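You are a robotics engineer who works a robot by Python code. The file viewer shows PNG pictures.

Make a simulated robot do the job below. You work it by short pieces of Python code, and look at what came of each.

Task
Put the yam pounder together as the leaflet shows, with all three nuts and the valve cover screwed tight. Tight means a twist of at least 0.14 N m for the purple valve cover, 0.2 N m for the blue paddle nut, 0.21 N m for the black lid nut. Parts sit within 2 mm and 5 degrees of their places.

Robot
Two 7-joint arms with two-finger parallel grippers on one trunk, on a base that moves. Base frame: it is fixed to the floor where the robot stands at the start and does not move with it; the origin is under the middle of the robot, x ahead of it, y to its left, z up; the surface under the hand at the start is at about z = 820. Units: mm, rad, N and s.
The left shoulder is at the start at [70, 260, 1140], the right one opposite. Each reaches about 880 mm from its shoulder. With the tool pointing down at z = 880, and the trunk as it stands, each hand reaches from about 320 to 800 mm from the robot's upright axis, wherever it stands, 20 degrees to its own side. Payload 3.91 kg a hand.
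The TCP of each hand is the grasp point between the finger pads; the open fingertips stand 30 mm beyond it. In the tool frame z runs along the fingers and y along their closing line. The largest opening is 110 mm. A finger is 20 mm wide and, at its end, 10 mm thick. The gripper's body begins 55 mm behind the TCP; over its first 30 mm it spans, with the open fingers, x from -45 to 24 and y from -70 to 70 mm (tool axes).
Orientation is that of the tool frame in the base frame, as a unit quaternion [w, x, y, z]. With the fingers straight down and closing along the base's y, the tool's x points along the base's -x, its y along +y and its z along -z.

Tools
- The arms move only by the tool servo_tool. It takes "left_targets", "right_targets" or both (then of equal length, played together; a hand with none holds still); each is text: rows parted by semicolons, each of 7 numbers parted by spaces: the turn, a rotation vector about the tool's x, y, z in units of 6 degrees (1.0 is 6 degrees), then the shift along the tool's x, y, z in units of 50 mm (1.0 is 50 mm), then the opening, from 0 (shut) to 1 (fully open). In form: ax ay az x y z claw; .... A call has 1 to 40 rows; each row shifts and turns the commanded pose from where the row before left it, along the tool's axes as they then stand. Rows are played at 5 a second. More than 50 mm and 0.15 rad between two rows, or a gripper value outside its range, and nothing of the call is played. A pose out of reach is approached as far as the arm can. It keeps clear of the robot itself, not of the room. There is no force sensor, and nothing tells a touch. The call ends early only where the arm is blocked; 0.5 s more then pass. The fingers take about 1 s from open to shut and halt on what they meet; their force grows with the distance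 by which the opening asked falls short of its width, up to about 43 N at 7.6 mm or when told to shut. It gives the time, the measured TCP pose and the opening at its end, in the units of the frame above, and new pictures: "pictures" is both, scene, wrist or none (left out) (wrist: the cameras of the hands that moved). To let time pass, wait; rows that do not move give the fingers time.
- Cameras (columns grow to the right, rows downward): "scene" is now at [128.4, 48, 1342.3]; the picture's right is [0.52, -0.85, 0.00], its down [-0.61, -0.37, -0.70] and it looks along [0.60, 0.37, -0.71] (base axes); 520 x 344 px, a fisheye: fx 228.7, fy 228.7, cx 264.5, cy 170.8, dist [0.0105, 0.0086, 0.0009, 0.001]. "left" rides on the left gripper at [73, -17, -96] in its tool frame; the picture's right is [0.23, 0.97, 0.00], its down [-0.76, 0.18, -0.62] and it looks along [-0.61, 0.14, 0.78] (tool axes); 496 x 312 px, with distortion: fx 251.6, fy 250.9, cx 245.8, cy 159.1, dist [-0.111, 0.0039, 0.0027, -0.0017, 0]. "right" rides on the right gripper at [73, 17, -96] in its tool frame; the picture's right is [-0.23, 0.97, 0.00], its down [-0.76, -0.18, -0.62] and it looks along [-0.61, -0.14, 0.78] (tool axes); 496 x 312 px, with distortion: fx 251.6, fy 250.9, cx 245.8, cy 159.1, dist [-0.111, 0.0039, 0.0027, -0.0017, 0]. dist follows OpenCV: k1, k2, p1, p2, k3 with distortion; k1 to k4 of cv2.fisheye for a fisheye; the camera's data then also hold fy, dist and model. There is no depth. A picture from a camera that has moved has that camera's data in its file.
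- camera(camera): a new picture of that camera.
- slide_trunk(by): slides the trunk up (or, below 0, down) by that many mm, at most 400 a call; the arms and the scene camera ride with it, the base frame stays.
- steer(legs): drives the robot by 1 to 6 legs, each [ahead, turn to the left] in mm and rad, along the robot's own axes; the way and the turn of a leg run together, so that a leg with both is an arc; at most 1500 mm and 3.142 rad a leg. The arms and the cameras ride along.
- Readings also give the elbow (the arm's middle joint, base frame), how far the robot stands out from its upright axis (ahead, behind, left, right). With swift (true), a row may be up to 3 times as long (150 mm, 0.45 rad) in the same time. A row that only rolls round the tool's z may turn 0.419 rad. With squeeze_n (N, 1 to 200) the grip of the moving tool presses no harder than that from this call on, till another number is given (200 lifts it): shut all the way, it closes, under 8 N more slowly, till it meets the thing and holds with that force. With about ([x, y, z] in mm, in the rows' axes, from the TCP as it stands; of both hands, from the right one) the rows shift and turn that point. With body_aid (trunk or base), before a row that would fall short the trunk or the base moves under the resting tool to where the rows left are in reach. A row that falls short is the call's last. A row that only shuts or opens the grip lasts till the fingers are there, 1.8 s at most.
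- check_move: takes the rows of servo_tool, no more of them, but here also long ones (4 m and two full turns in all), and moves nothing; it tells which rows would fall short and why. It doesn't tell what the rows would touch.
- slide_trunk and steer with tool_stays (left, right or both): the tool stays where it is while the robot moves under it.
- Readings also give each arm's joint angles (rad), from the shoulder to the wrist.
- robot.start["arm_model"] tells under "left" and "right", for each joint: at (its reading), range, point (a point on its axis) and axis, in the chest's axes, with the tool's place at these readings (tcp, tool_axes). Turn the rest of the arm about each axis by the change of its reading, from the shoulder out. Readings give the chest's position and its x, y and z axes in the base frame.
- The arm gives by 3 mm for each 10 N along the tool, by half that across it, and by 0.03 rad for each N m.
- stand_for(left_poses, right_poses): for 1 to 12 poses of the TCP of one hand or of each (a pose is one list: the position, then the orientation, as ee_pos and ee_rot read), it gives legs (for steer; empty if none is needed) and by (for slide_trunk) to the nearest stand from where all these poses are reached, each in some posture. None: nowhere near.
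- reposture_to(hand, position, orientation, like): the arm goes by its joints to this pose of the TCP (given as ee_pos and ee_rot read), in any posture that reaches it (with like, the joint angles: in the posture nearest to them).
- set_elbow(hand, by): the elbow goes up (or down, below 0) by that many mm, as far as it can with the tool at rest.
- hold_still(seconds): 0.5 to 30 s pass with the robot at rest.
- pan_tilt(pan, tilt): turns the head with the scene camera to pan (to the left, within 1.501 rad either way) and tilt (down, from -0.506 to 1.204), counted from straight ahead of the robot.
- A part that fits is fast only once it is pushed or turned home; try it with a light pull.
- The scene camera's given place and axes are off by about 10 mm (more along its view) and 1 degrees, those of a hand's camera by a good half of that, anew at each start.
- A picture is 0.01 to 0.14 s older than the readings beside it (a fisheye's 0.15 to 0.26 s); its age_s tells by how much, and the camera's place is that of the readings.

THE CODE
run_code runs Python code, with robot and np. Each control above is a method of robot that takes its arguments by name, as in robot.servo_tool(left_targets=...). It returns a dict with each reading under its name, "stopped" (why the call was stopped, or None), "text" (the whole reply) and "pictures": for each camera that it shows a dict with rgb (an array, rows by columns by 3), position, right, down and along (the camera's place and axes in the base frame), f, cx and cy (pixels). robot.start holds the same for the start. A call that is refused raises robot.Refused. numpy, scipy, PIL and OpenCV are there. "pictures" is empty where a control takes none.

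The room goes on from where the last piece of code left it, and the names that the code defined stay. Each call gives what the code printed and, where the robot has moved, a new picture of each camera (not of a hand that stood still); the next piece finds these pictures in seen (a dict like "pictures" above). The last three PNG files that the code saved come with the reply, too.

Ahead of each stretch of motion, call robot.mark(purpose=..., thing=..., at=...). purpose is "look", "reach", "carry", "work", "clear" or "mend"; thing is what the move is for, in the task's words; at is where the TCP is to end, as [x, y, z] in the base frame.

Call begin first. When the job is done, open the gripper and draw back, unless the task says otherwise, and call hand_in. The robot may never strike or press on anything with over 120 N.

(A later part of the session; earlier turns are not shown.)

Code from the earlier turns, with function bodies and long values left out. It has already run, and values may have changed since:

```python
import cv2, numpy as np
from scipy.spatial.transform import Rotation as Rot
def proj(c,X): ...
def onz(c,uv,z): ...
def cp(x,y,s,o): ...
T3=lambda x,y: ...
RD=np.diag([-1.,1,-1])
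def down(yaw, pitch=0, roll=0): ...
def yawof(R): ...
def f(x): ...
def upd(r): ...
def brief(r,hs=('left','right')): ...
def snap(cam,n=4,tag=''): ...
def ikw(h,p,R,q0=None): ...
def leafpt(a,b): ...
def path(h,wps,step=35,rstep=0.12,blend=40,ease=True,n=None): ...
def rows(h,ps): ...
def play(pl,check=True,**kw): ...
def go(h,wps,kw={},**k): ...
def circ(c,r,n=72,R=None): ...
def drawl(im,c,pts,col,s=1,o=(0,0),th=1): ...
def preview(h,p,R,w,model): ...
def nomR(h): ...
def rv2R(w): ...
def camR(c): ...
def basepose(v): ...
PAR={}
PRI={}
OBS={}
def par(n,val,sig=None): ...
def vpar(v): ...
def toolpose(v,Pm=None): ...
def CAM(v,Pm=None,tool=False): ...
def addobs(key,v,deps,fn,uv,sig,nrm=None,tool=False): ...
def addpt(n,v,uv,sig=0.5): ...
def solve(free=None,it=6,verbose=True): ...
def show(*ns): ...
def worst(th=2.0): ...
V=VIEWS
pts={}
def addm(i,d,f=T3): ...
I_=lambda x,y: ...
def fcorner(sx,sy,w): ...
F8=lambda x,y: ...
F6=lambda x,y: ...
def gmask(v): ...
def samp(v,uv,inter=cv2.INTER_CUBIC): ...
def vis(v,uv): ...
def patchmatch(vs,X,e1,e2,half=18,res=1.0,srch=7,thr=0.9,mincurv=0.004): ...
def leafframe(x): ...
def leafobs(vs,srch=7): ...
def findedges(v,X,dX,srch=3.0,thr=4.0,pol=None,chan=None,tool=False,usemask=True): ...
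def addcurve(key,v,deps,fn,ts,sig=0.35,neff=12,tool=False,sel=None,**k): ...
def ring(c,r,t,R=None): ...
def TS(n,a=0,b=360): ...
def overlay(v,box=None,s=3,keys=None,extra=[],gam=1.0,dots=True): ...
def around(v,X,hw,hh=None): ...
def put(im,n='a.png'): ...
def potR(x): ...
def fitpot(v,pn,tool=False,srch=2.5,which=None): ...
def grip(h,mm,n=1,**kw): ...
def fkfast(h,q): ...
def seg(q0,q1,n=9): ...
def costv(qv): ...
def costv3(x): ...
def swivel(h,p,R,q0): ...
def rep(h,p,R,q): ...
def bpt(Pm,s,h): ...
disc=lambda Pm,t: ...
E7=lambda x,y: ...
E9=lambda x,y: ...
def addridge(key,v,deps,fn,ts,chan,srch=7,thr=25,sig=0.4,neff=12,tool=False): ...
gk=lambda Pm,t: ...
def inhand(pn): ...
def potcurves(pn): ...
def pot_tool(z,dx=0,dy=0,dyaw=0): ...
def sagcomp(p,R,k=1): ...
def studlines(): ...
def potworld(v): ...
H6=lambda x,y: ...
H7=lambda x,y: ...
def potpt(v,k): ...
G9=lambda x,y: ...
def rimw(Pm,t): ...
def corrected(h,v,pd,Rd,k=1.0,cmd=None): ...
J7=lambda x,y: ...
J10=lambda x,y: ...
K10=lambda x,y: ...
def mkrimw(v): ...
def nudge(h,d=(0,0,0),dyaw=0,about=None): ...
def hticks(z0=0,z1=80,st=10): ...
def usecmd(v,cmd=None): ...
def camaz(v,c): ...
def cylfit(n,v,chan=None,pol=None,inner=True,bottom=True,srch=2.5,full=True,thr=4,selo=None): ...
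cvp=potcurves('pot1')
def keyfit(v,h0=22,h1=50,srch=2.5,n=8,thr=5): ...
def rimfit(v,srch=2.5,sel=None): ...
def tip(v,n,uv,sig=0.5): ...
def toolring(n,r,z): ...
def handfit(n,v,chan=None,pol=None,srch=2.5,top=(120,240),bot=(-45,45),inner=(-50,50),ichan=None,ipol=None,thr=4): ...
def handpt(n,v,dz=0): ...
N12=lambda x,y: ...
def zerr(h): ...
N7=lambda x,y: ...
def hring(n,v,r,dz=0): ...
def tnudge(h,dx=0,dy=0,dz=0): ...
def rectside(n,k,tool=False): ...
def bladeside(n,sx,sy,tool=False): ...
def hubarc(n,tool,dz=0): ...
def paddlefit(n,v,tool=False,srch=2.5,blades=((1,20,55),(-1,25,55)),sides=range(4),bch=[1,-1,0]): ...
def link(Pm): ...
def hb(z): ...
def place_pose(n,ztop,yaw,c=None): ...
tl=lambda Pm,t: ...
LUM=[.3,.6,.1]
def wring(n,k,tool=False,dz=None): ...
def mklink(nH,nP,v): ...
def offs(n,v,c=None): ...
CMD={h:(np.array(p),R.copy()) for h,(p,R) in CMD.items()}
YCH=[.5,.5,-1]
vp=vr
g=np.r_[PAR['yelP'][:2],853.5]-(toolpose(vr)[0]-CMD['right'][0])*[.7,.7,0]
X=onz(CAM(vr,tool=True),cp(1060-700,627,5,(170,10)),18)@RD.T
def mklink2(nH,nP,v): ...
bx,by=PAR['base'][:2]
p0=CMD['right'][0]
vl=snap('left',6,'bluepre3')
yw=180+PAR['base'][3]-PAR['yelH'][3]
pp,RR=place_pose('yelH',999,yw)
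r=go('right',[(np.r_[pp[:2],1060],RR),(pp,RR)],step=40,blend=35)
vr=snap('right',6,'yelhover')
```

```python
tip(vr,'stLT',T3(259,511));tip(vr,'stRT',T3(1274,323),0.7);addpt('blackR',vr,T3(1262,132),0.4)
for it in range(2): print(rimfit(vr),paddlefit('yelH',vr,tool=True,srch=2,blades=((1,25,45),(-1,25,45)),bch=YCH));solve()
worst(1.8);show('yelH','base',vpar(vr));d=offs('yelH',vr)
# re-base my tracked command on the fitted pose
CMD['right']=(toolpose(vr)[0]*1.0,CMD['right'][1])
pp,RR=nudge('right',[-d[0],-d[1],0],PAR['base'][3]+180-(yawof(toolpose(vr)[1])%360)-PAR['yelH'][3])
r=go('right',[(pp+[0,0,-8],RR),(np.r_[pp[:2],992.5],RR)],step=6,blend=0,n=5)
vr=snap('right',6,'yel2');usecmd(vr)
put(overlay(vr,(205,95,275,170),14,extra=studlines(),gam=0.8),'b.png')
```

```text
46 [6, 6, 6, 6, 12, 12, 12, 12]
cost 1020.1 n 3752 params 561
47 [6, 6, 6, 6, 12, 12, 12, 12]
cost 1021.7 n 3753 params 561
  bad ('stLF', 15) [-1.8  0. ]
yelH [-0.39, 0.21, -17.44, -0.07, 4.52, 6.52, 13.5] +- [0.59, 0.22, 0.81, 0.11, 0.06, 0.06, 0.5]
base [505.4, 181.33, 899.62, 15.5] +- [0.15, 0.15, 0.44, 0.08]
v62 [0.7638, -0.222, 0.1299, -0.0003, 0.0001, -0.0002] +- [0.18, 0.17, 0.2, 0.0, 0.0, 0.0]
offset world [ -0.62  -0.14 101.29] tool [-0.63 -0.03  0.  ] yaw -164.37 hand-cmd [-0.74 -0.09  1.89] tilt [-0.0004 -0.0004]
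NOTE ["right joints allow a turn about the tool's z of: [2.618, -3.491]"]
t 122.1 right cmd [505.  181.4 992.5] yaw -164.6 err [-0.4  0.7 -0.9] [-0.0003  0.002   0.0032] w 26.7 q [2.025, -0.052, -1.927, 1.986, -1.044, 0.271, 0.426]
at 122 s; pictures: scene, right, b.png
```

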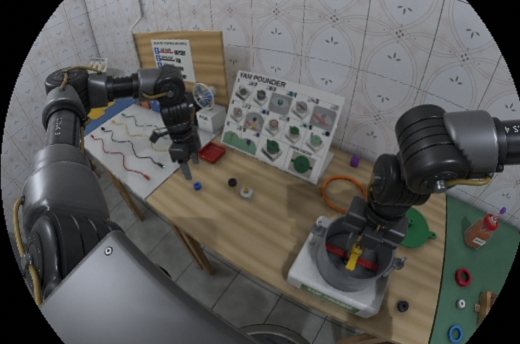

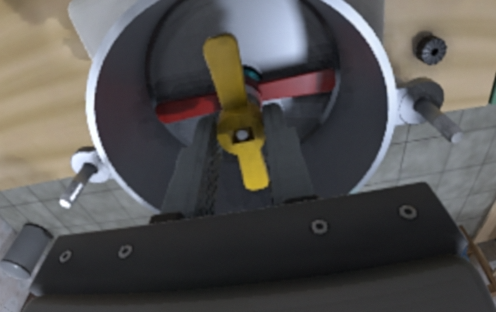

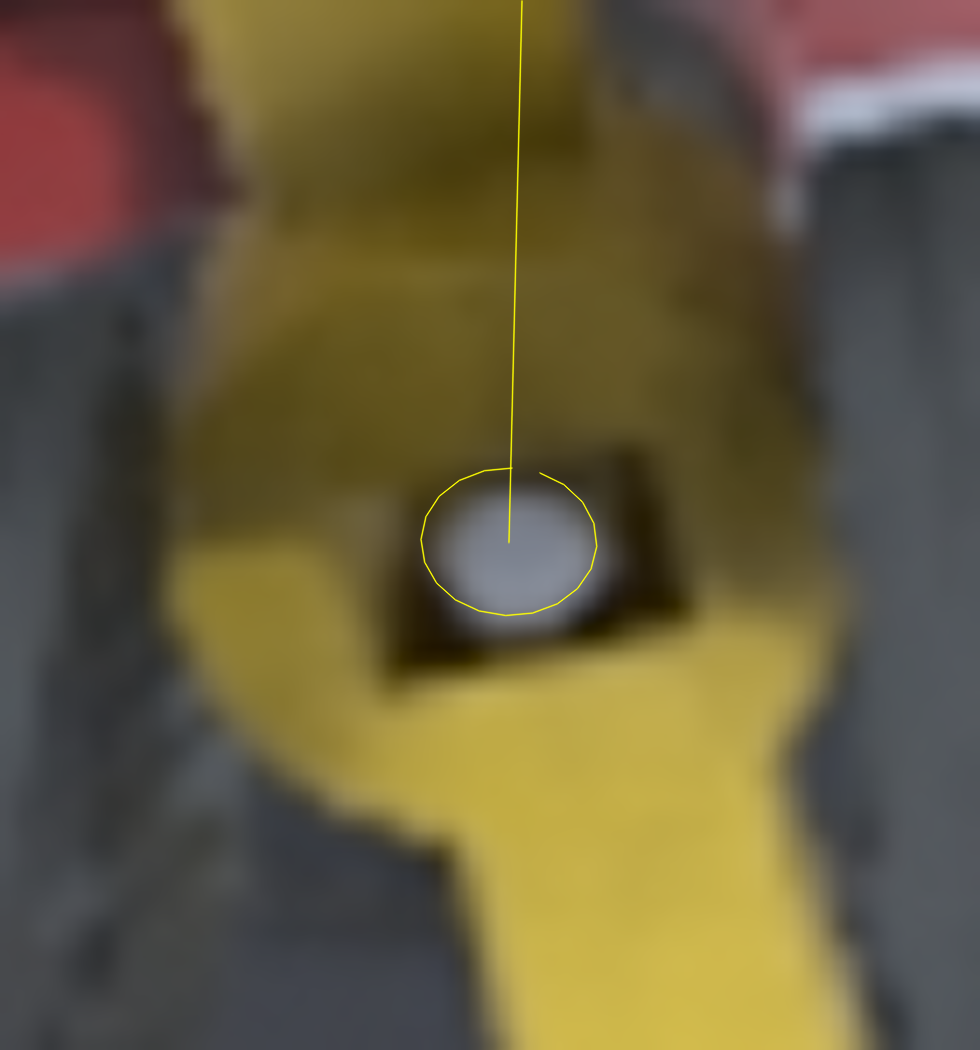

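```python
tip(vr,'shT',cp(520,558,14,(205,95)),0.25)
for it in range(2): print(rimfit(vr));solve()
d=offs('yelH',vr)
pp,RR=nudge('right',[-0.7*d[0],-0.7*d[1],0])
r=go('right',[(pp,RR),(np.r_[pp[:2],985.5],RR)],step=2,blend=0,n=4,ease=False)
if zerr('right')<1.8:
    r=go('right',[(np.r_[pp[:2],973.5],RR)],n=4)
vr=snap('right',4,'yel3');print(basepose(vr)[0]-CMD['right'][0])
for it in range(2): print(rimfit(vr,srch=3));solve(free=[vpar(vr)])
print(toolpose(vr)[0])
put(overlay(vr,(195,70,290,215),8,gam=0.7,extra=[ring(bpt(PAR,0,43),12.5,TS(40))]),'b.png')
```

```text
46
cost 1027.4 n 3801 params 567
47
cost 1027.2 n 3802 params 567
offset world [ 0.15  0.35 74.36] tool [ 0.24 -0.3  -0.  ] yaw -164.43 hand-cmd [ 0.13  0.32 -1.07] tilt [-0.0012 -0.0004]
NOTE ["right joints allow a turn about the tool's z of: [2.618, -3.491]"]
t 123.2 right cmd [504.9 181.2 985.5] yaw -164.6 err [ 0.   0.3 -1. ] [0.     0.     0.0032] w 26.7 q [2.011, -0.054, -1.936, 1.986, -1.042, 0.255, 0.424]
NOTE ["right joints allow a turn about the tool's z of: [2.618, -3.491]"]
t 124.2 right cmd [504.9 181.2 973.5] yaw -164.6 err [-0.3 -0.4  4.1] [ 0.0003 -0.002   0.0012] w 26.7 q [1.995, -0.059, -1.946, 1.983, -1.042, 0.236, 0.422]
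[-0.36032115 -0.5973624   4.67631571]
43
cost 8.5 n 43 params 6
42
cost 8.0 n 42 params 6
[505.17227264 181.19471786 977.38749752]
at 124 s; pictures: scene, right, b.png
```

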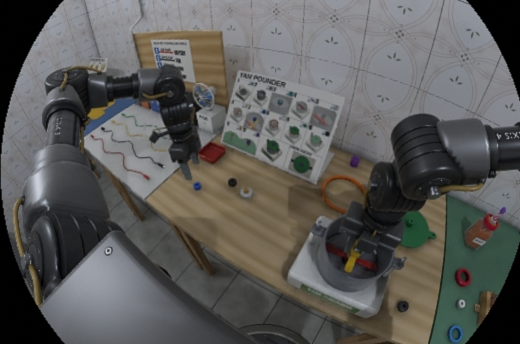

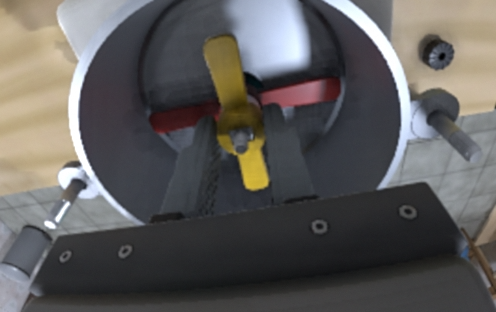

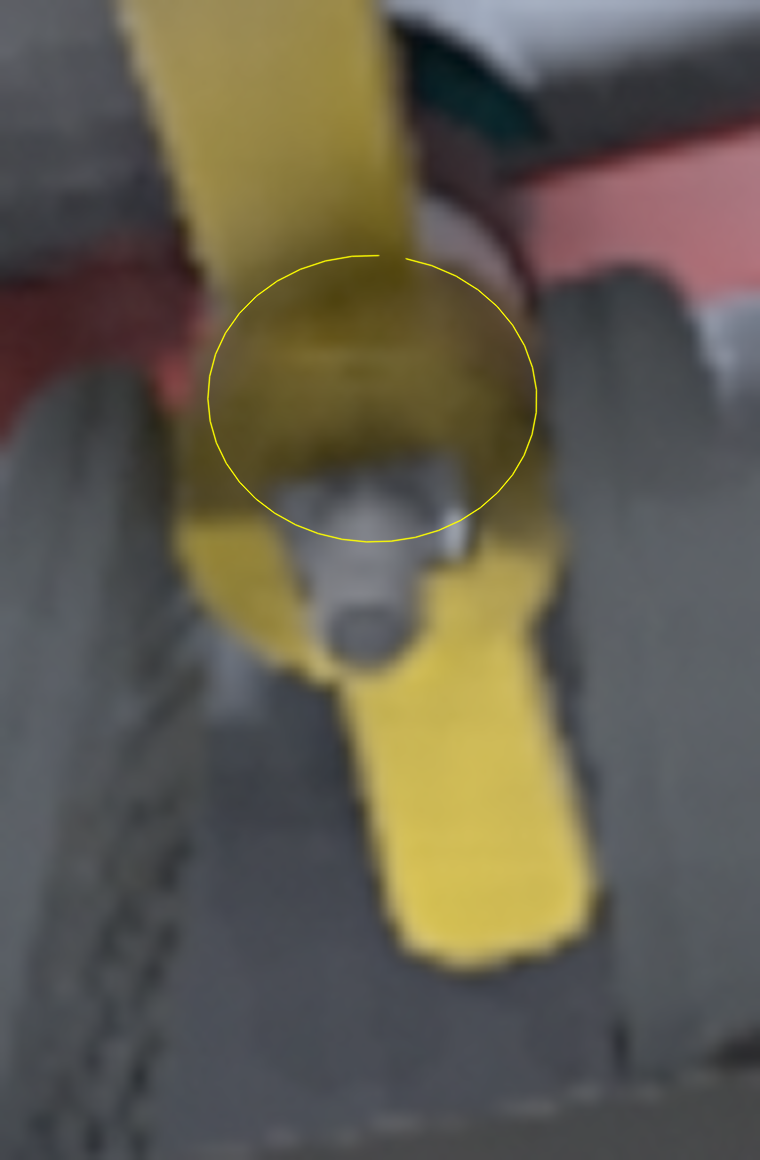

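```python
vb=[v for v in V if v['tag'].startswith('bluepre')];vg=[v for v in V if v['tag']=='redgrip'][0]
put(np.hstack([overlay(v,(210,48,270,108),8,keys=[]) for v in vb]),'a.png')
put(np.hstack([overlay(vg,(365,0,496,190),6,keys=[]),overlay(V[27],(385,80,455,175),12,keys=[])]),'b.png')
show('blue','black','blackR')
```

```text
blue [403.24, 689.84, 830.6] +- [1.3, 1.53, 2.87]
black [500.16, 617.69, 836.29] +- [0.67, 0.4, 0.83]
blackR [533.88, -17.04, 837.27] +- [0.39, 0.58, 0.94]
at 124 s; pictures: a.png, b.png
```

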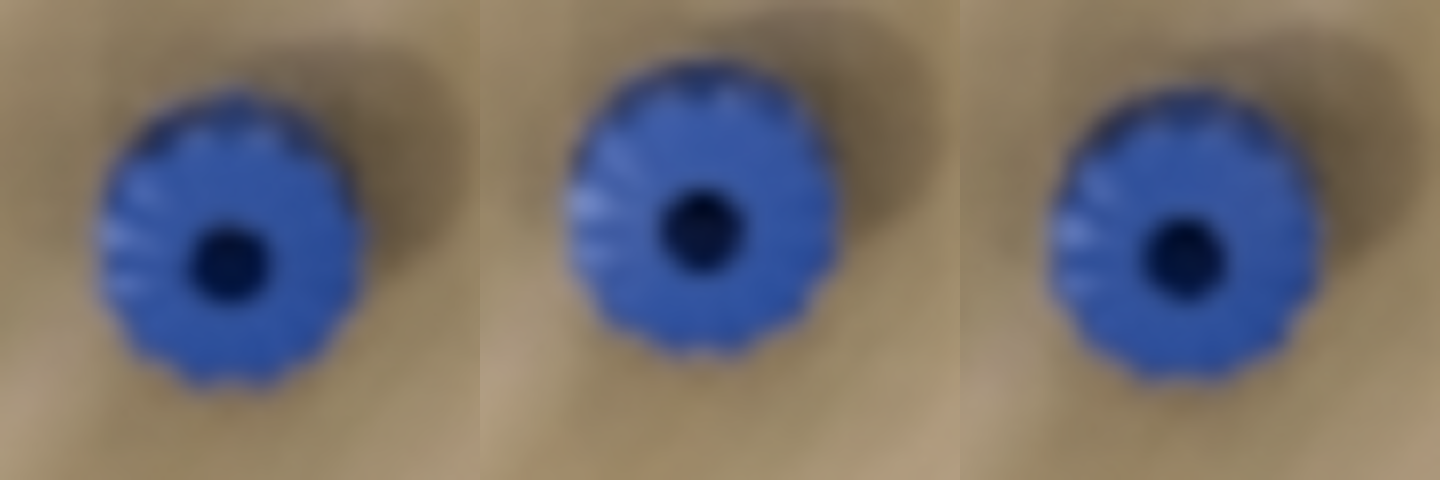

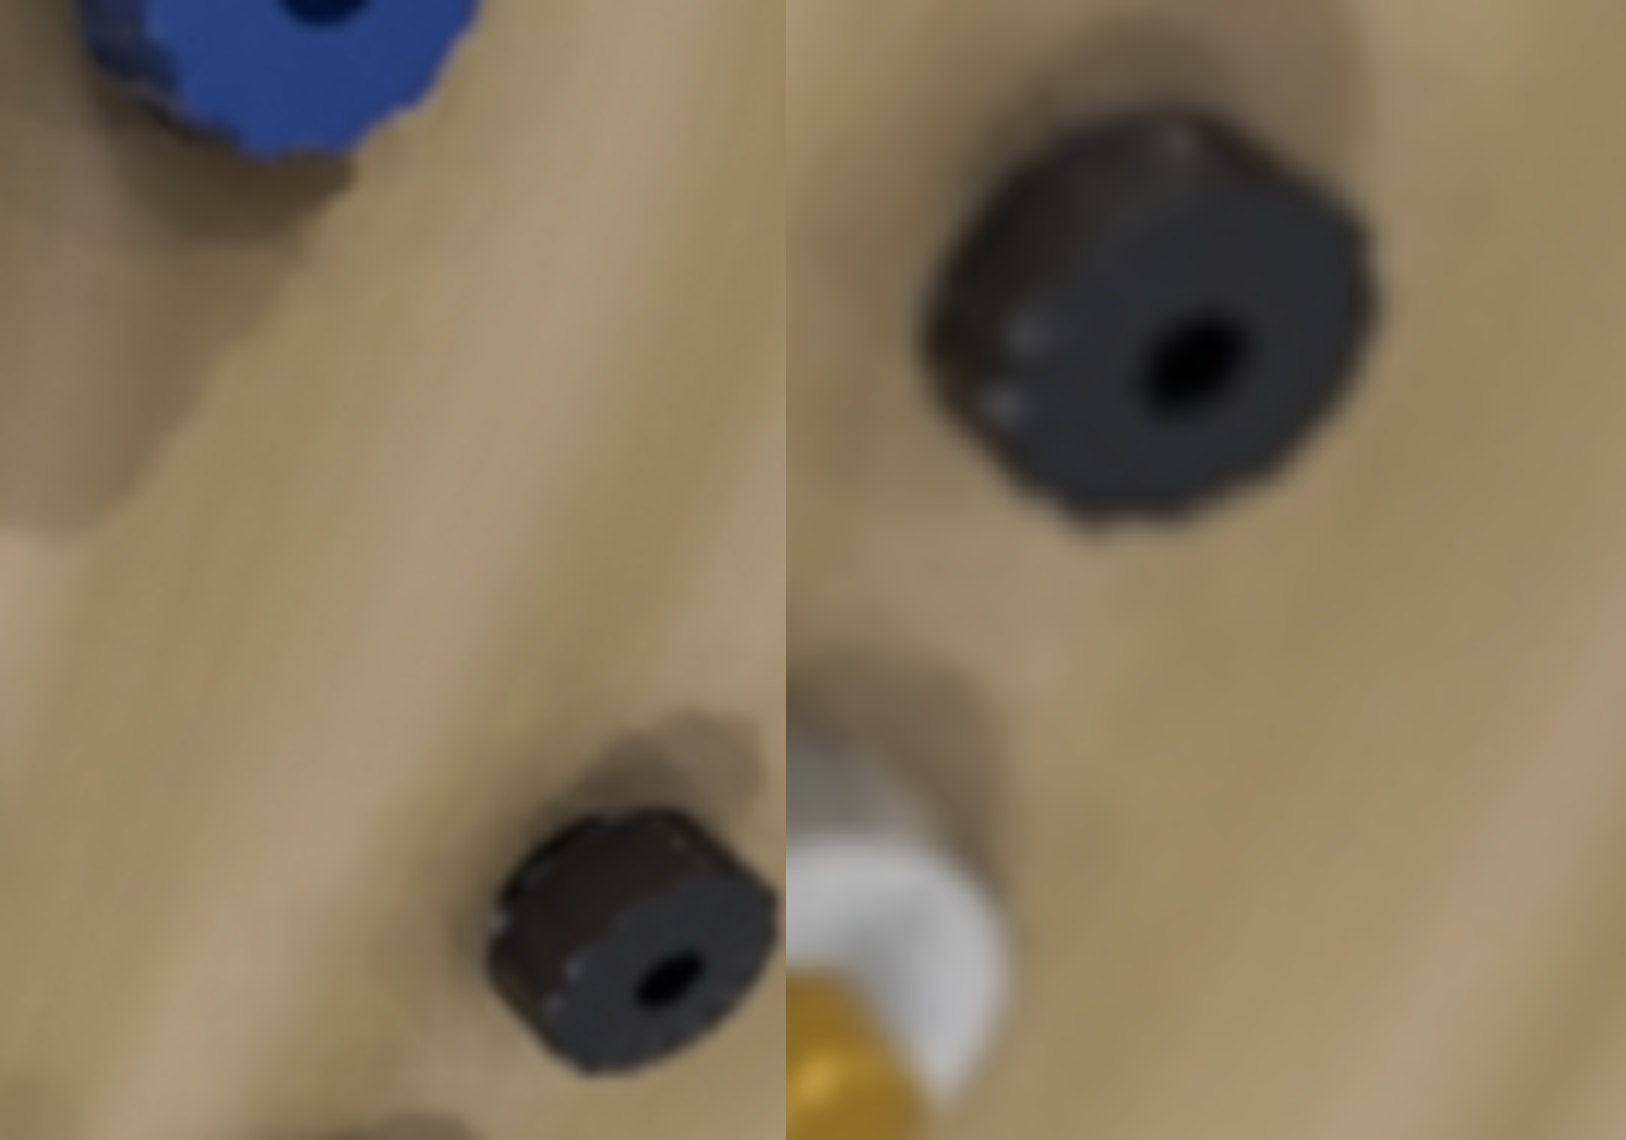

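```python
for k in [k for k in OBS if k[0]=='blue']: del OBS[k]
par('bluP',[*onz(CAM(vb[0]),cp(229,265,8,(210,48)),836),13.3,4.1],[4,4,2,1,1])
for i,u in pts['blue']: addobs('bluc',V[i],['bluP'],lambda Pm:Pm['bluP'][:3],u,0.6)
def blob(v,uv,rad=6,dark=True,chan=LUM,it=4):
    g=v['rgbf']@np.array(chan,float);u=np.array(uv,float);yy,xx=np.mgrid[:g.shape[0],:g.shape[1]]
    for _ in range(it):
        d=np.hypot(xx-u[0],yy-u[1]);m=d<rad;bg=np.median(g[(d>=rad-1)&(d<rad+1)]);w=(bg-g[m]) if dark else (g[m]-bg);w=np.clip(w/w.max()-0.25,0,0.5)
        u=np.array([(xx[m]*w).sum(),(yy[m]*w).sum()])/w.sum()
    return u
for v in vb:
    u=blob(v,proj(CAM(v),PAR['black']),5);addpt('black',v,u,0.4)
    u=blob(v,proj(CAM(v),PAR['bluP'][:3]),8,chan=[0,0,1]);addobs('bluc',v,['bluP'],lambda Pm:Pm['bluP'][:3],u,0.25)
solve()
for it in range(2):
    print([addcurve('blui',v,['bluP'],wring('bluP',4),TS(24),chan=[0,0,1],pol=-1,thr=10,srch=3) for v in vb+[vg]]);solve()
show('bluP','black',*[vpar(v) for v in vb]);worst(1.8)
CMD['left']=(toolpose(vb[-1])[0].copy(),toolpose(vb[-1])[1].copy())
p0,RR=CMD['right']
robot.mark(purpose='clear',thing='yellow paddle',at=[p0[0],p0[1],1060])
r=play({'right':[(np.r_[p0[:2],977],RR,0),(np.r_[p0[:2],977],RR,42/110),(np.r_[p0[:2],977],RR,42/110)]})
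g=np.r_[PAR['bluP'][:2],853]
robot.mark(purpose='reach',thing='blue paddle nut',at=g.tolist())
pr_=path('right',[(np.r_[p0[:2],1062],None,46),([700,110,1050],None,56),([774,92,985],down(195.5),60)],step=40,blend=40)
pl_=path('left',[(g+[0,0,25],down(-50),46),(g,None,42)],n=len(pr_),blend=0)
r=play({'left':pl_,'right':pr_})
r=grip('left',0,squeeze_n=20)
vl=snap('left',6,'blugrip');vr=snap('right',6,'lidpre');usecmd(vr);vs=snap('scene',6,'yeldone')
print(basepose(vl)[0]-CMD['left'][0])
put(overlay(vl,(195,85,285,175),10,extra=[wring('bluP',4)(PAR,TS(40)),wring('bluP',3)(PAR,TS(40))]),'a.png');put(overlay(vr,None,3),'b.png');put(overlay(vs,(300,205,420,305),9),'c.png')
```

```text
cost 1041.0 n 3856 params 593
[24, 24, 24, 0]
cost 1048.6 n 3928 params 593
[24, 24, 24, 0]
cost 1048.9 n 3928 params 593
bluP [401.81, 687.58, 835.0, 13.3, 3.98] +- [0.4, 0.35, 1.06, 1.0, 0.05]
black [499.78, 617.56, 836.67] +- [0.55, 0.37, 0.72]
v53 [-0.0753, 0.6648, -0.159, 0.0005, 0.0001, 0.0] +- [0.3, 0.3, 0.44, 0.0, 0.0, 0.0]
v55 [0.2364, 0.1005, 0.1099, 0.0, -0.0002, 0.0002] +- [0.29, 0.3, 0.44, 0.0, 0.0, 0.0]
v60 [-0.0138, -0.381, 0.0043, -0.0002, 0.0001, 0.0001] +- [0.3, 0.3, 0.44, 0.0, 0.0, 0.0]
  bad ('stLF', 15) [-1.8  0. ]
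NOTE ["right joints allow a turn about the tool's z of: [2.618, -3.491]"]
t 125.0 right cmd [504.9 181.2 977. ] yaw -164.6 err [ 0.6  0.6 -1.3] [-0.0017 -0.0022  0.0032] w 41.6 q [1.993, -0.061, -1.946, 1.983, -1.042, 0.234, 0.424]
NOTE ["left joints allow a turn about the tool's z of: [4.014, -1.92]", "right joints allow a turn about the tool's z of: [3.665, -2.618]"]
t 128.1 left cmd [401.8 687.6 853. ] yaw -50.0 err [ 0.3 -0.3 -0.3] [0.0027 0.001  0.0009] w 42.5 q [1.763, 1.229, -2.162, 1.799, -1.159, -0.028, 1.004]
t 128.1 right cmd [774.  92. 985.] yaw -164.5 err [ 0.8  0.5 -2.2] [0.002  0.0003 0.0042] w 59.7 q [1.922, 0.098, -2.255, 1.182, -1.082, 0.559, -0.501]
NOTE ["left joints allow a turn about the tool's z of: [4.014, -1.92]"]
t 129.8 left cmd [401.8 687.6 853. ] yaw -50.0 err [ 0.1 -0.8 -0.6] [0.0017 0.0036 0.0009] w 25.4 q [1.761, 1.229, -2.161, 1.799, -1.159, -0.028, 1.004]
[-0.37417896 -0.57384272 -0.33232078]
at 130 s; pictures: scene, right, left, a.png, b.png, c.png
```

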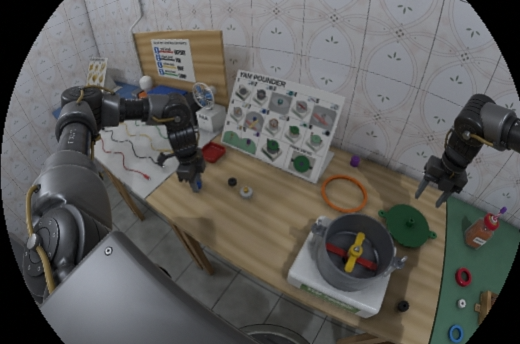

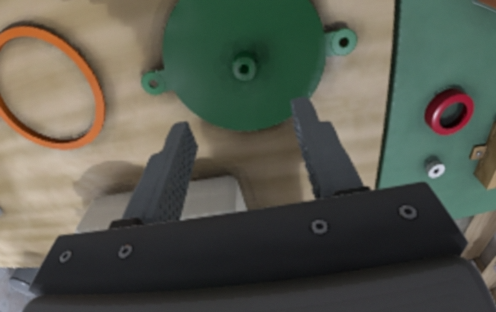

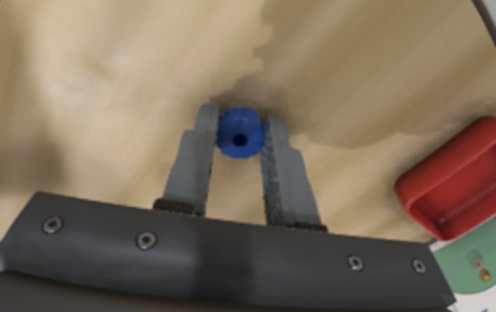

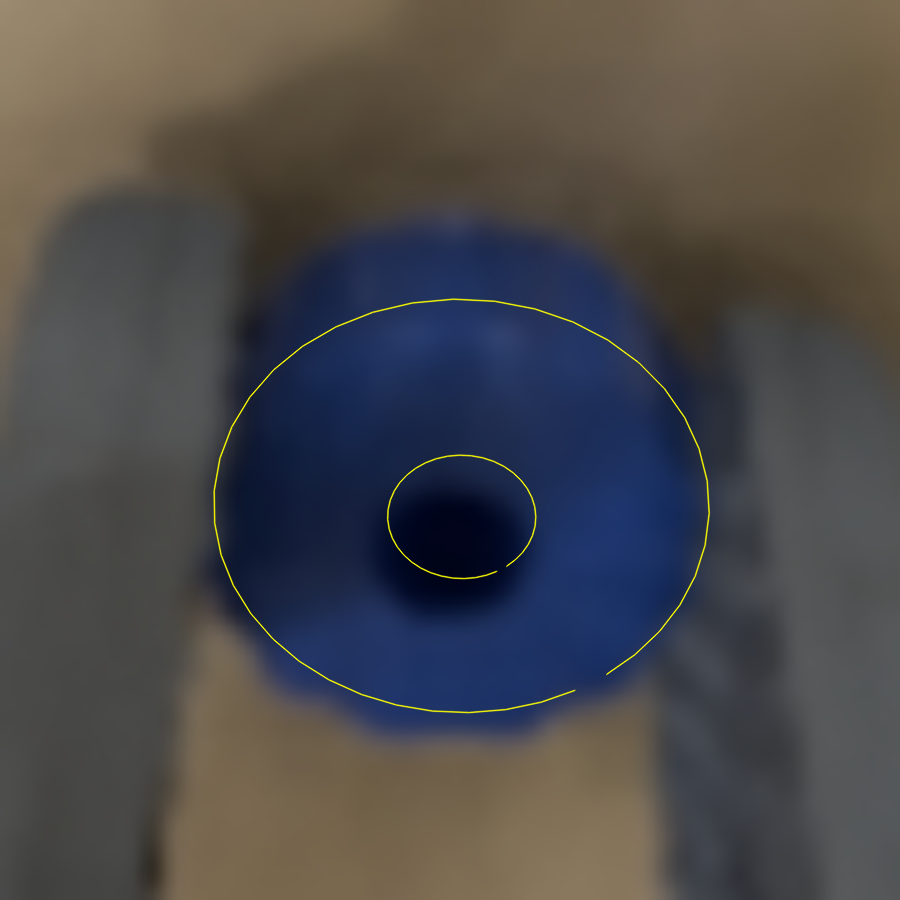

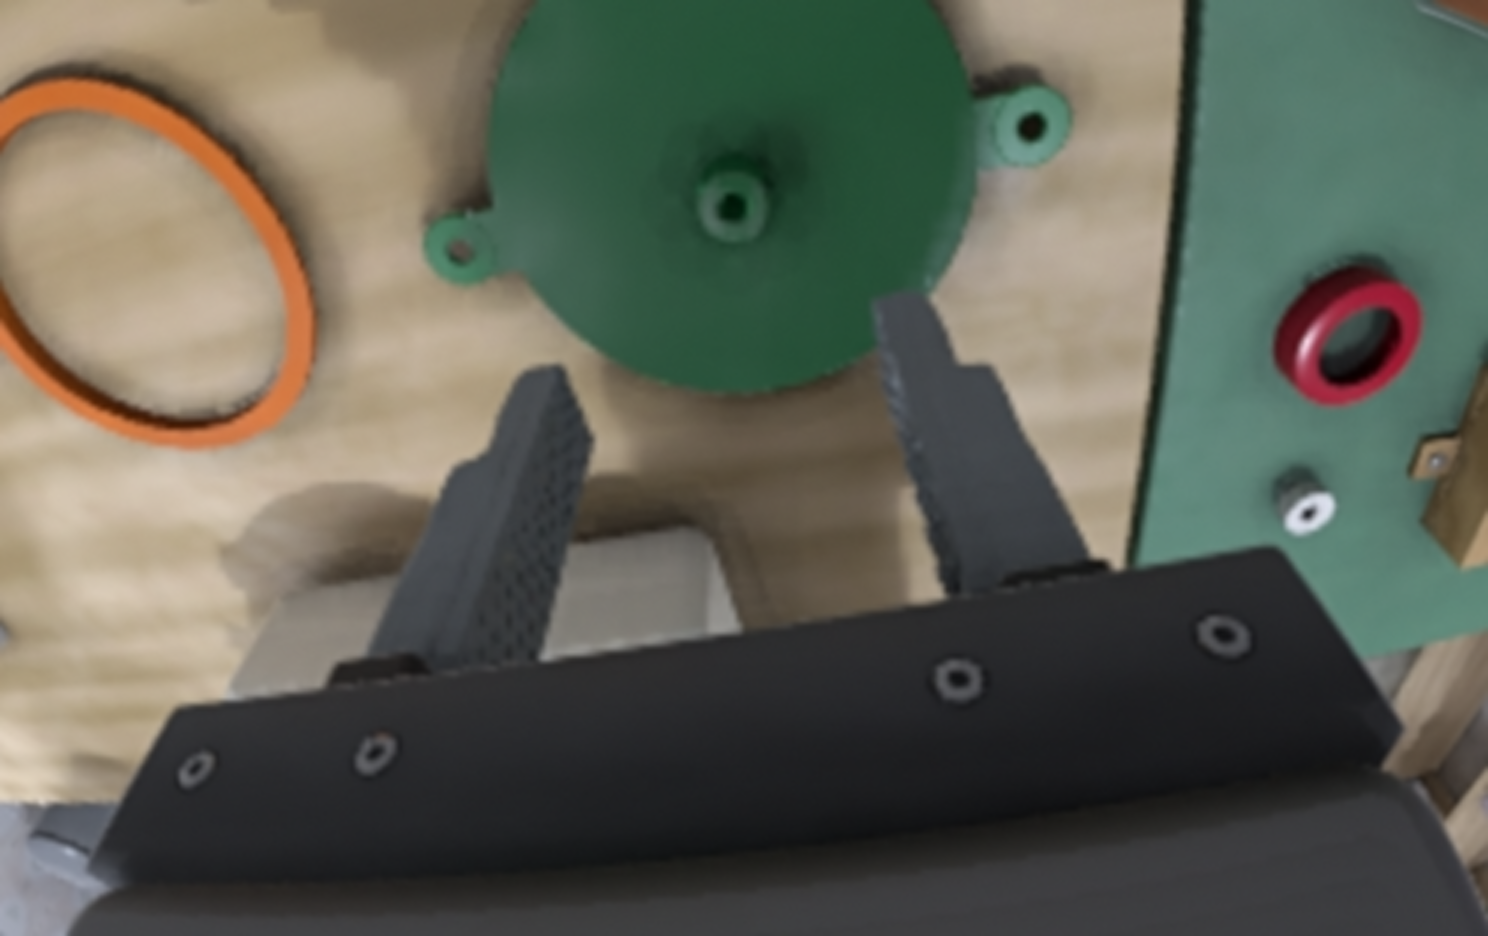

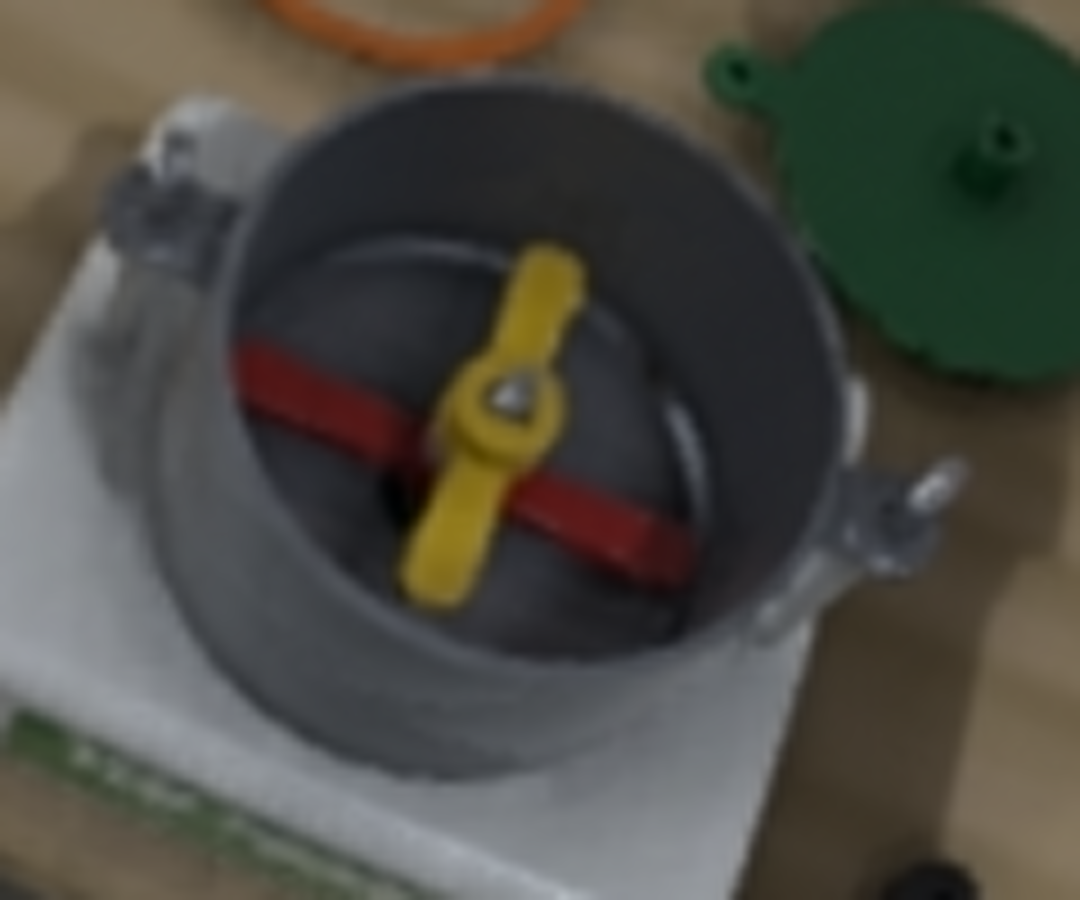

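```python
usecmd(vl)
for k in [k for k in OBS if k[0]=='bluc' and k[1]<5]: del OBS[k]
X=onz(CAM(vl,tool=True),cp(451,553,10,(195,85)),16)@RD.T
par('bluH',[*X,13.3,4.0],[4,4,4,.5,.5]);mklink2('bluH','bluP',vl)
PAR['bluP'][2]=837;PRI['bluP']=(PAR['bluP'].copy(),np.array([4,4,4,1,1.]))
for it in range(2):
    print(addcurve('bluHi',vl,['bluH'],wring('bluH',4,True),TS(20),chan=[0,0,1],pol=-1,thr=5,tool=True,usemask=False,srch=2.5),
     addcurve('blui',vg,['bluP'],wring('bluP',4),TS(48),chan=[0,0,1],pol=-1,thr=10,srch=2,usemask=False));solve()
show('bluH','bluP','x_left','tab',vpar(vl));worst(1.8)
def hb(n,v,z,r):
    p,R=toolpose(v);return p+ring([PAR[n][0],PAR[n][1],z],r,TS(40))@RD.T@R.T
put(np.hstack([overlay(vl,(195,85,285,175),8,extra=[hb('bluH',vl,PAR['bluH'][2],13),hb('bluH',vl,-32.8,13)]),overlay(vg,(370,-30,460,60),8,extra=[wring('bluP',3)(PAR,TS(40)),ring([*PAR['bluP'][:2],820],13.3,TS(40))])]),'a.png')
```

```text
20 4
cost 1057.3 n 3946 params 604
20 9
cost 1058.6 n 3951 params 604
bluH [1.3, 0.36, -16.18, 13.3, 4.04] +- [0.58, 0.2, 0.92, 0.5, 0.07]
bluP [401.83, 687.33, 835.98, 13.3, 3.97] +- [0.4, 0.29, 0.9, 1.0, 0.05]
x_left [2.7983, -0.7191, 0.5637, -0.0049, 0.004, 0.009] +- [0.1774, 0.3117, 0.3594, 0.0008, 0.0007, 0.0007]
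tab [820.36] +- [0.77]
v65 [-0.5372, 0.6377, -0.5657, 0.0001, 0.0001, 0.0] +- [0.46, 0.44, 0.45, 0.0, 0.0, 0.0]
  bad ('stLF', 15) [-1.8  0. ]
at 130 s; pictures: a.png
```

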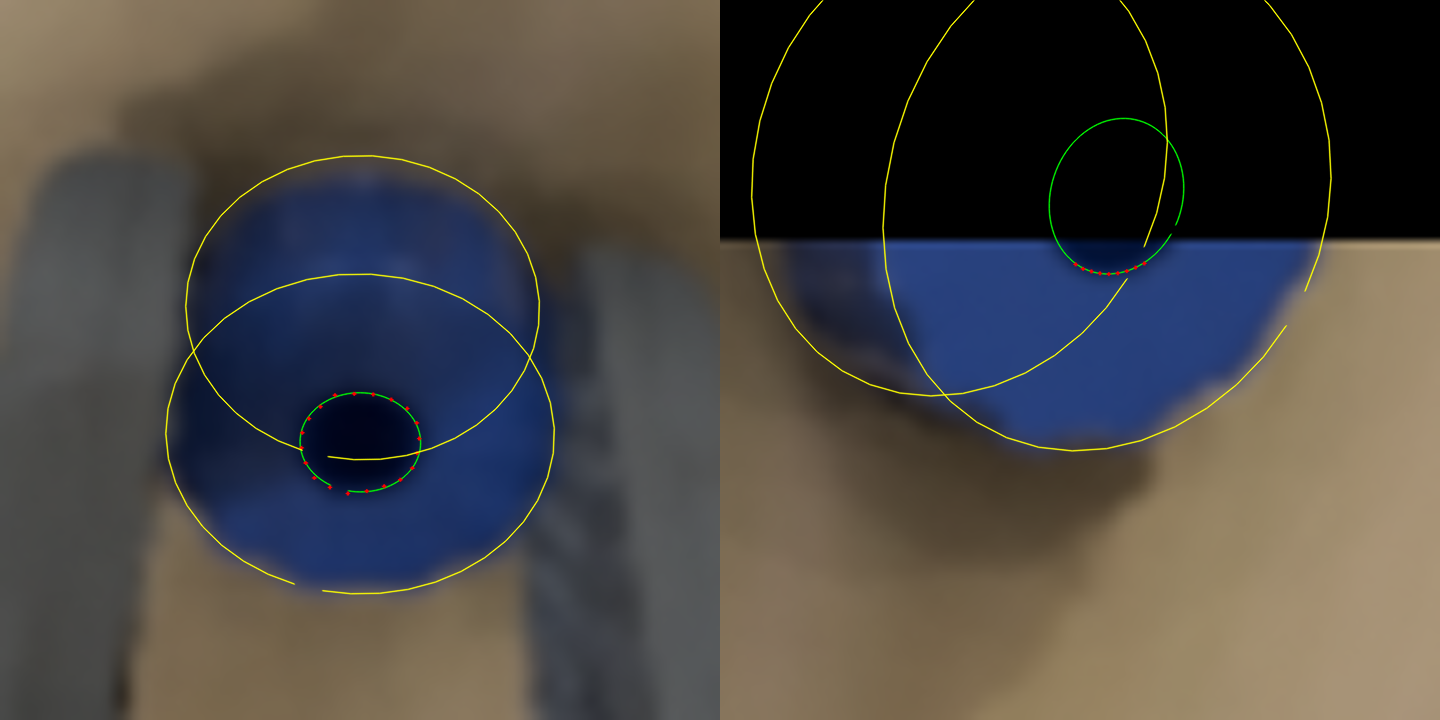

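```python
yw=-28
pp,RR=place_pose('bluH',997,yw);print(pp)
robot.mark(purpose='carry',thing='blue paddle nut',at=[pp[0],pp[1],1000])
p0=CMD['left'][0]
r=go('left',[(p0+[0,0,70],None),([450,470,1062],down(-42)),(np.r_[pp[:2],1066],RR),(pp,RR)],step=42,blend=45)
vl=snap('left',6,'bluhover');usecmd(vl)
put(overlay(vl,None,3,extra=studlines()+[cvp['rimin'](PAR,TS(60)),ring(bpt(PAR,0,60),13.5,TS(40))]),'a.png')
```

```text
[ 504.06355936  181.58143116 1013.17818859]
NOTE ["left joints allow a turn about the tool's z of: [5.934, -0.175]"]
t 134.1 left cmd [ 504.1  181.6 1013.2] yaw -28.0 err [-0.3  0.5  0.4] [ 0.0053 -0.0034 -0.0003] w 25.4 q [2.042, -0.01, -1.862, 2.016, -1.107, 0.302, 2.868]
at 134 s; pictures: scene, left, a.png
```

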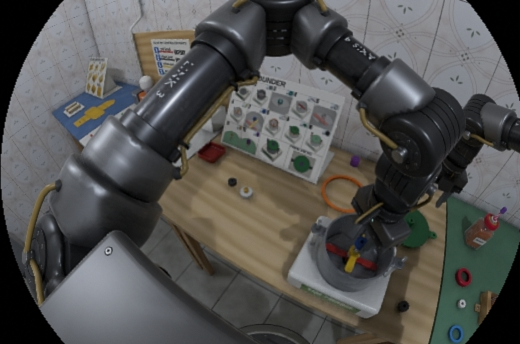

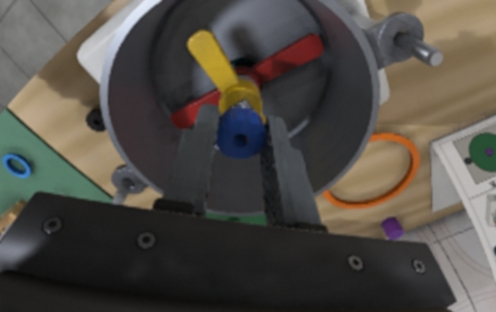

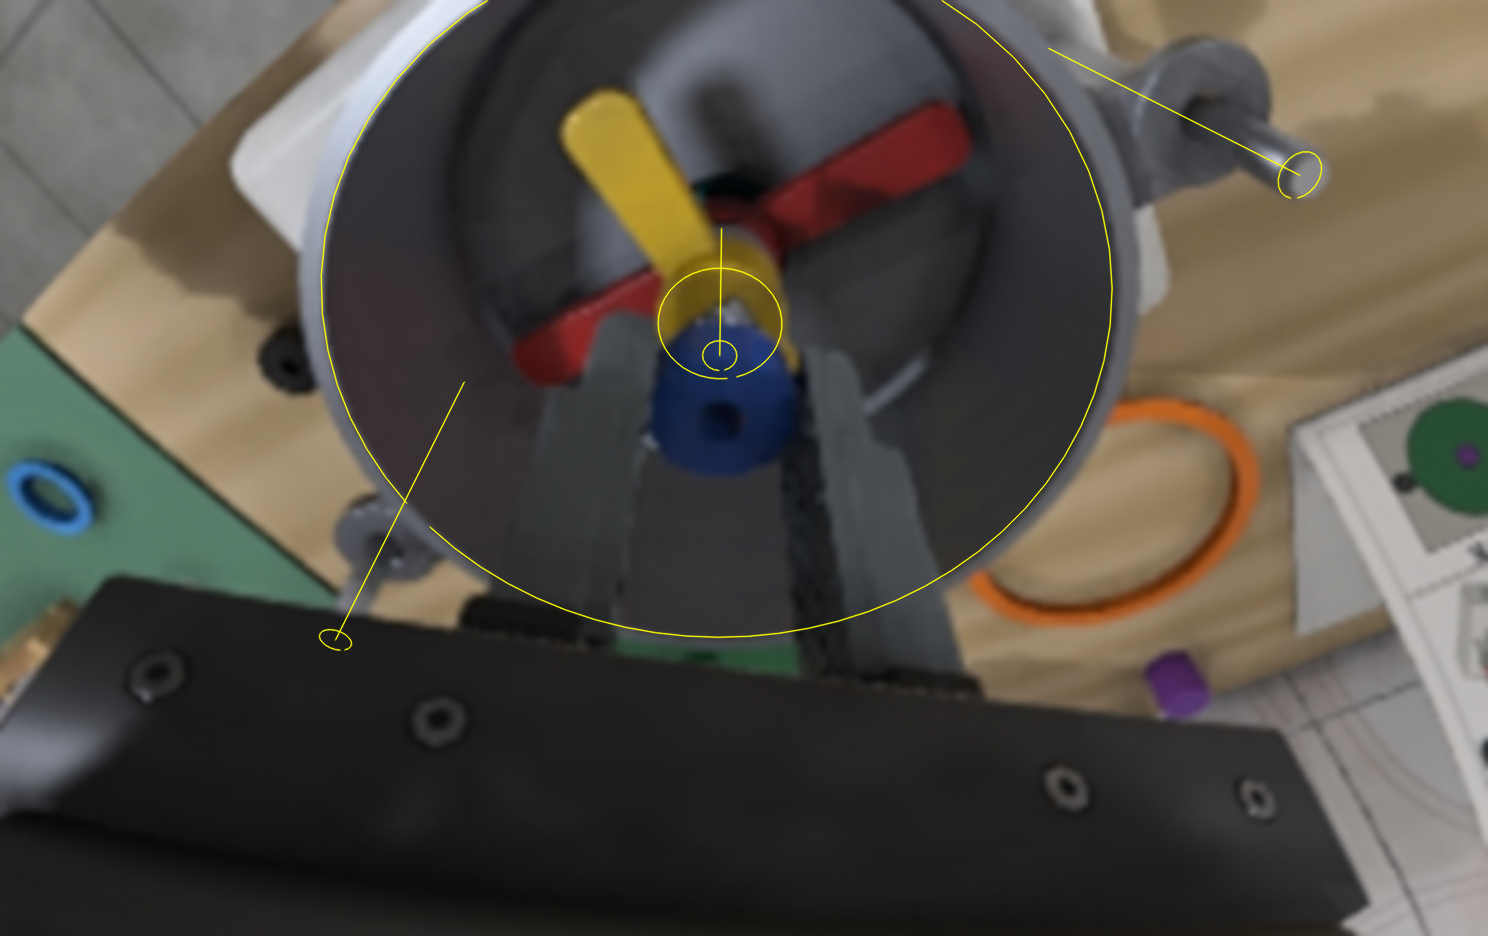

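```python
tip(vl,'stLT',T3(1305,176),0.6);addpt('blackR',vl,T3(291,365),0.6)
for it in range(2): print(rimfit(vl));solve()
worst(1.8);show('bluH','base','based');d=offs('bluH',vl)
def meas(h,tag,fit=None,n=4):
    v=snap(h,n,tag);v['cmd']=(CMD[h][0].copy(),CMD[h][1].copy())
    for it in range(2): k=(fit or rimfit)(v);solve(free=[vpar(v)],verbose=False)
    p,R=toolpose(v);print('  meas',tag,k,np.round(p,2),'-cmd',np.round(p-CMD[h][0],2),'rot',np.round(Rot.from_matrix(R@CMD[h][1].T).as_rotvec(),4));return v
pp,RR=nudge('left',[-d[0],-d[1],0])
r=go('left',[(pp+[0,0,-3],RR),(np.r_[pp[:2],1001],RR)],step=3,blend=0,n=5)
vl=meas('left','blu2');offs('bluH',vl)
put(overlay(vl,(195,75,285,175),10,gam=0.7,extra=studlines()),'a.png')
```

```text
50
cost 1071.5 n 4005 params 610
49
cost 1071.0 n 4004 params 610
bluH [1.27, 0.31, -16.19, 13.3, 4.04] +- [0.58, 0.19, 0.92, 0.5, 0.07]
base [505.37, 181.35, 899.69, 15.5] +- [0.14, 0.15, 0.43, 0.07]
based [71.44, 97.85, 3.3, 106.16, 73.19, 7.0, 4.0] +- [0.07, 0.13, 2.0, 0.26, 0.25, 2.0, 2.0]
offset world [-0.24 -0.53 96.73] tool [-0.03 -0.58 -0.  ] yaw -27.94 hand-cmd [-0.23 -0.51 -0.56] tilt [0.0017 0.0042]
NOTE ["left joints allow a turn about the tool's z of: [5.934, -0.175]"]
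t 135.4 left cmd [ 504.3  182.1 1001. ] yaw -28.0 err [ 1.5 -1.2 -0.1] [ 0.0058 -0.0015 -0.0003] w 25.4 q [2.018, -0.017, -1.878, 2.009, -1.105, 0.276, 2.862]
  meas blu2 48 [ 505.25  180.98 1000.48] -cmd [ 0.95 -1.14 -0.52] rot [ 0.0058 -0.0006  0.    ]
offset world [ 1.16 -0.6  84.59] tool [-1.31  0.02 -0.  ] yaw -28.0 hand-cmd [ 0.95 -1.14 -0.52] tilt [0.0006 0.0058]
at 135 s; pictures: scene, left, a.png
```

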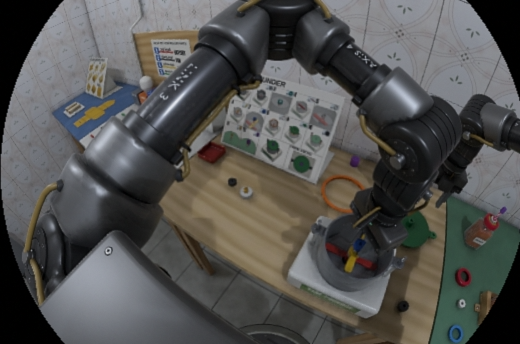

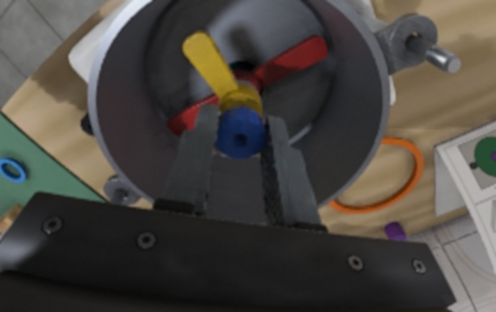

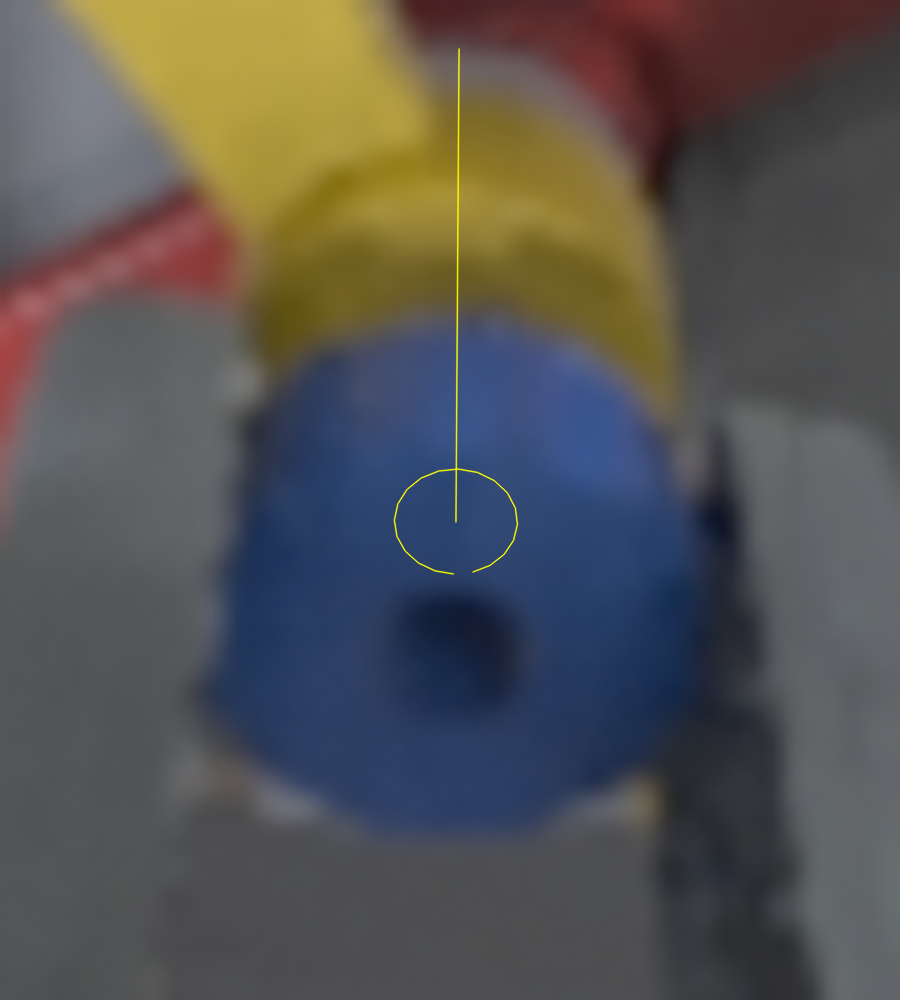

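```python
robot.mark(purpose='work',thing='blue paddle nut',at=[505.3,181.2,990])
p,R=toolpose(vl)
r=go('left',[([505.35,181.35,997.5],down(-28))],n=3)
vl=meas('left','blu3');offs('bluH',vl)
put(overlay(vl,(195,75,285,175),10,gam=0.7,extra=studlines()),'a.png')
```

```text
NOTE ["left joints allow a turn about the tool's z of: [5.934, -0.175]"]
t 136.3 left cmd [505.4 181.4 997.5] yaw -28.0 err [-1.5  0.5 -0.2] [ 0.0063  0.0005 -0.0003] w 25.4 q [2.009, -0.021, -1.881, 2.005, -1.105, 0.269, 2.861]
  meas blu3 48 [505.31 180.94 997.13] -cmd [-0.04 -0.41 -0.37] rot [ 0.0064  0.0012 -0.0004]
offset world [ 1.19 -0.63 81.24] tool [-1.34  0.   -0.01] yaw -28.02 hand-cmd [-0.04 -0.41 -0.37] tilt [-0.0012  0.0064]
at 136 s; pictures: scene, left, a.png
```

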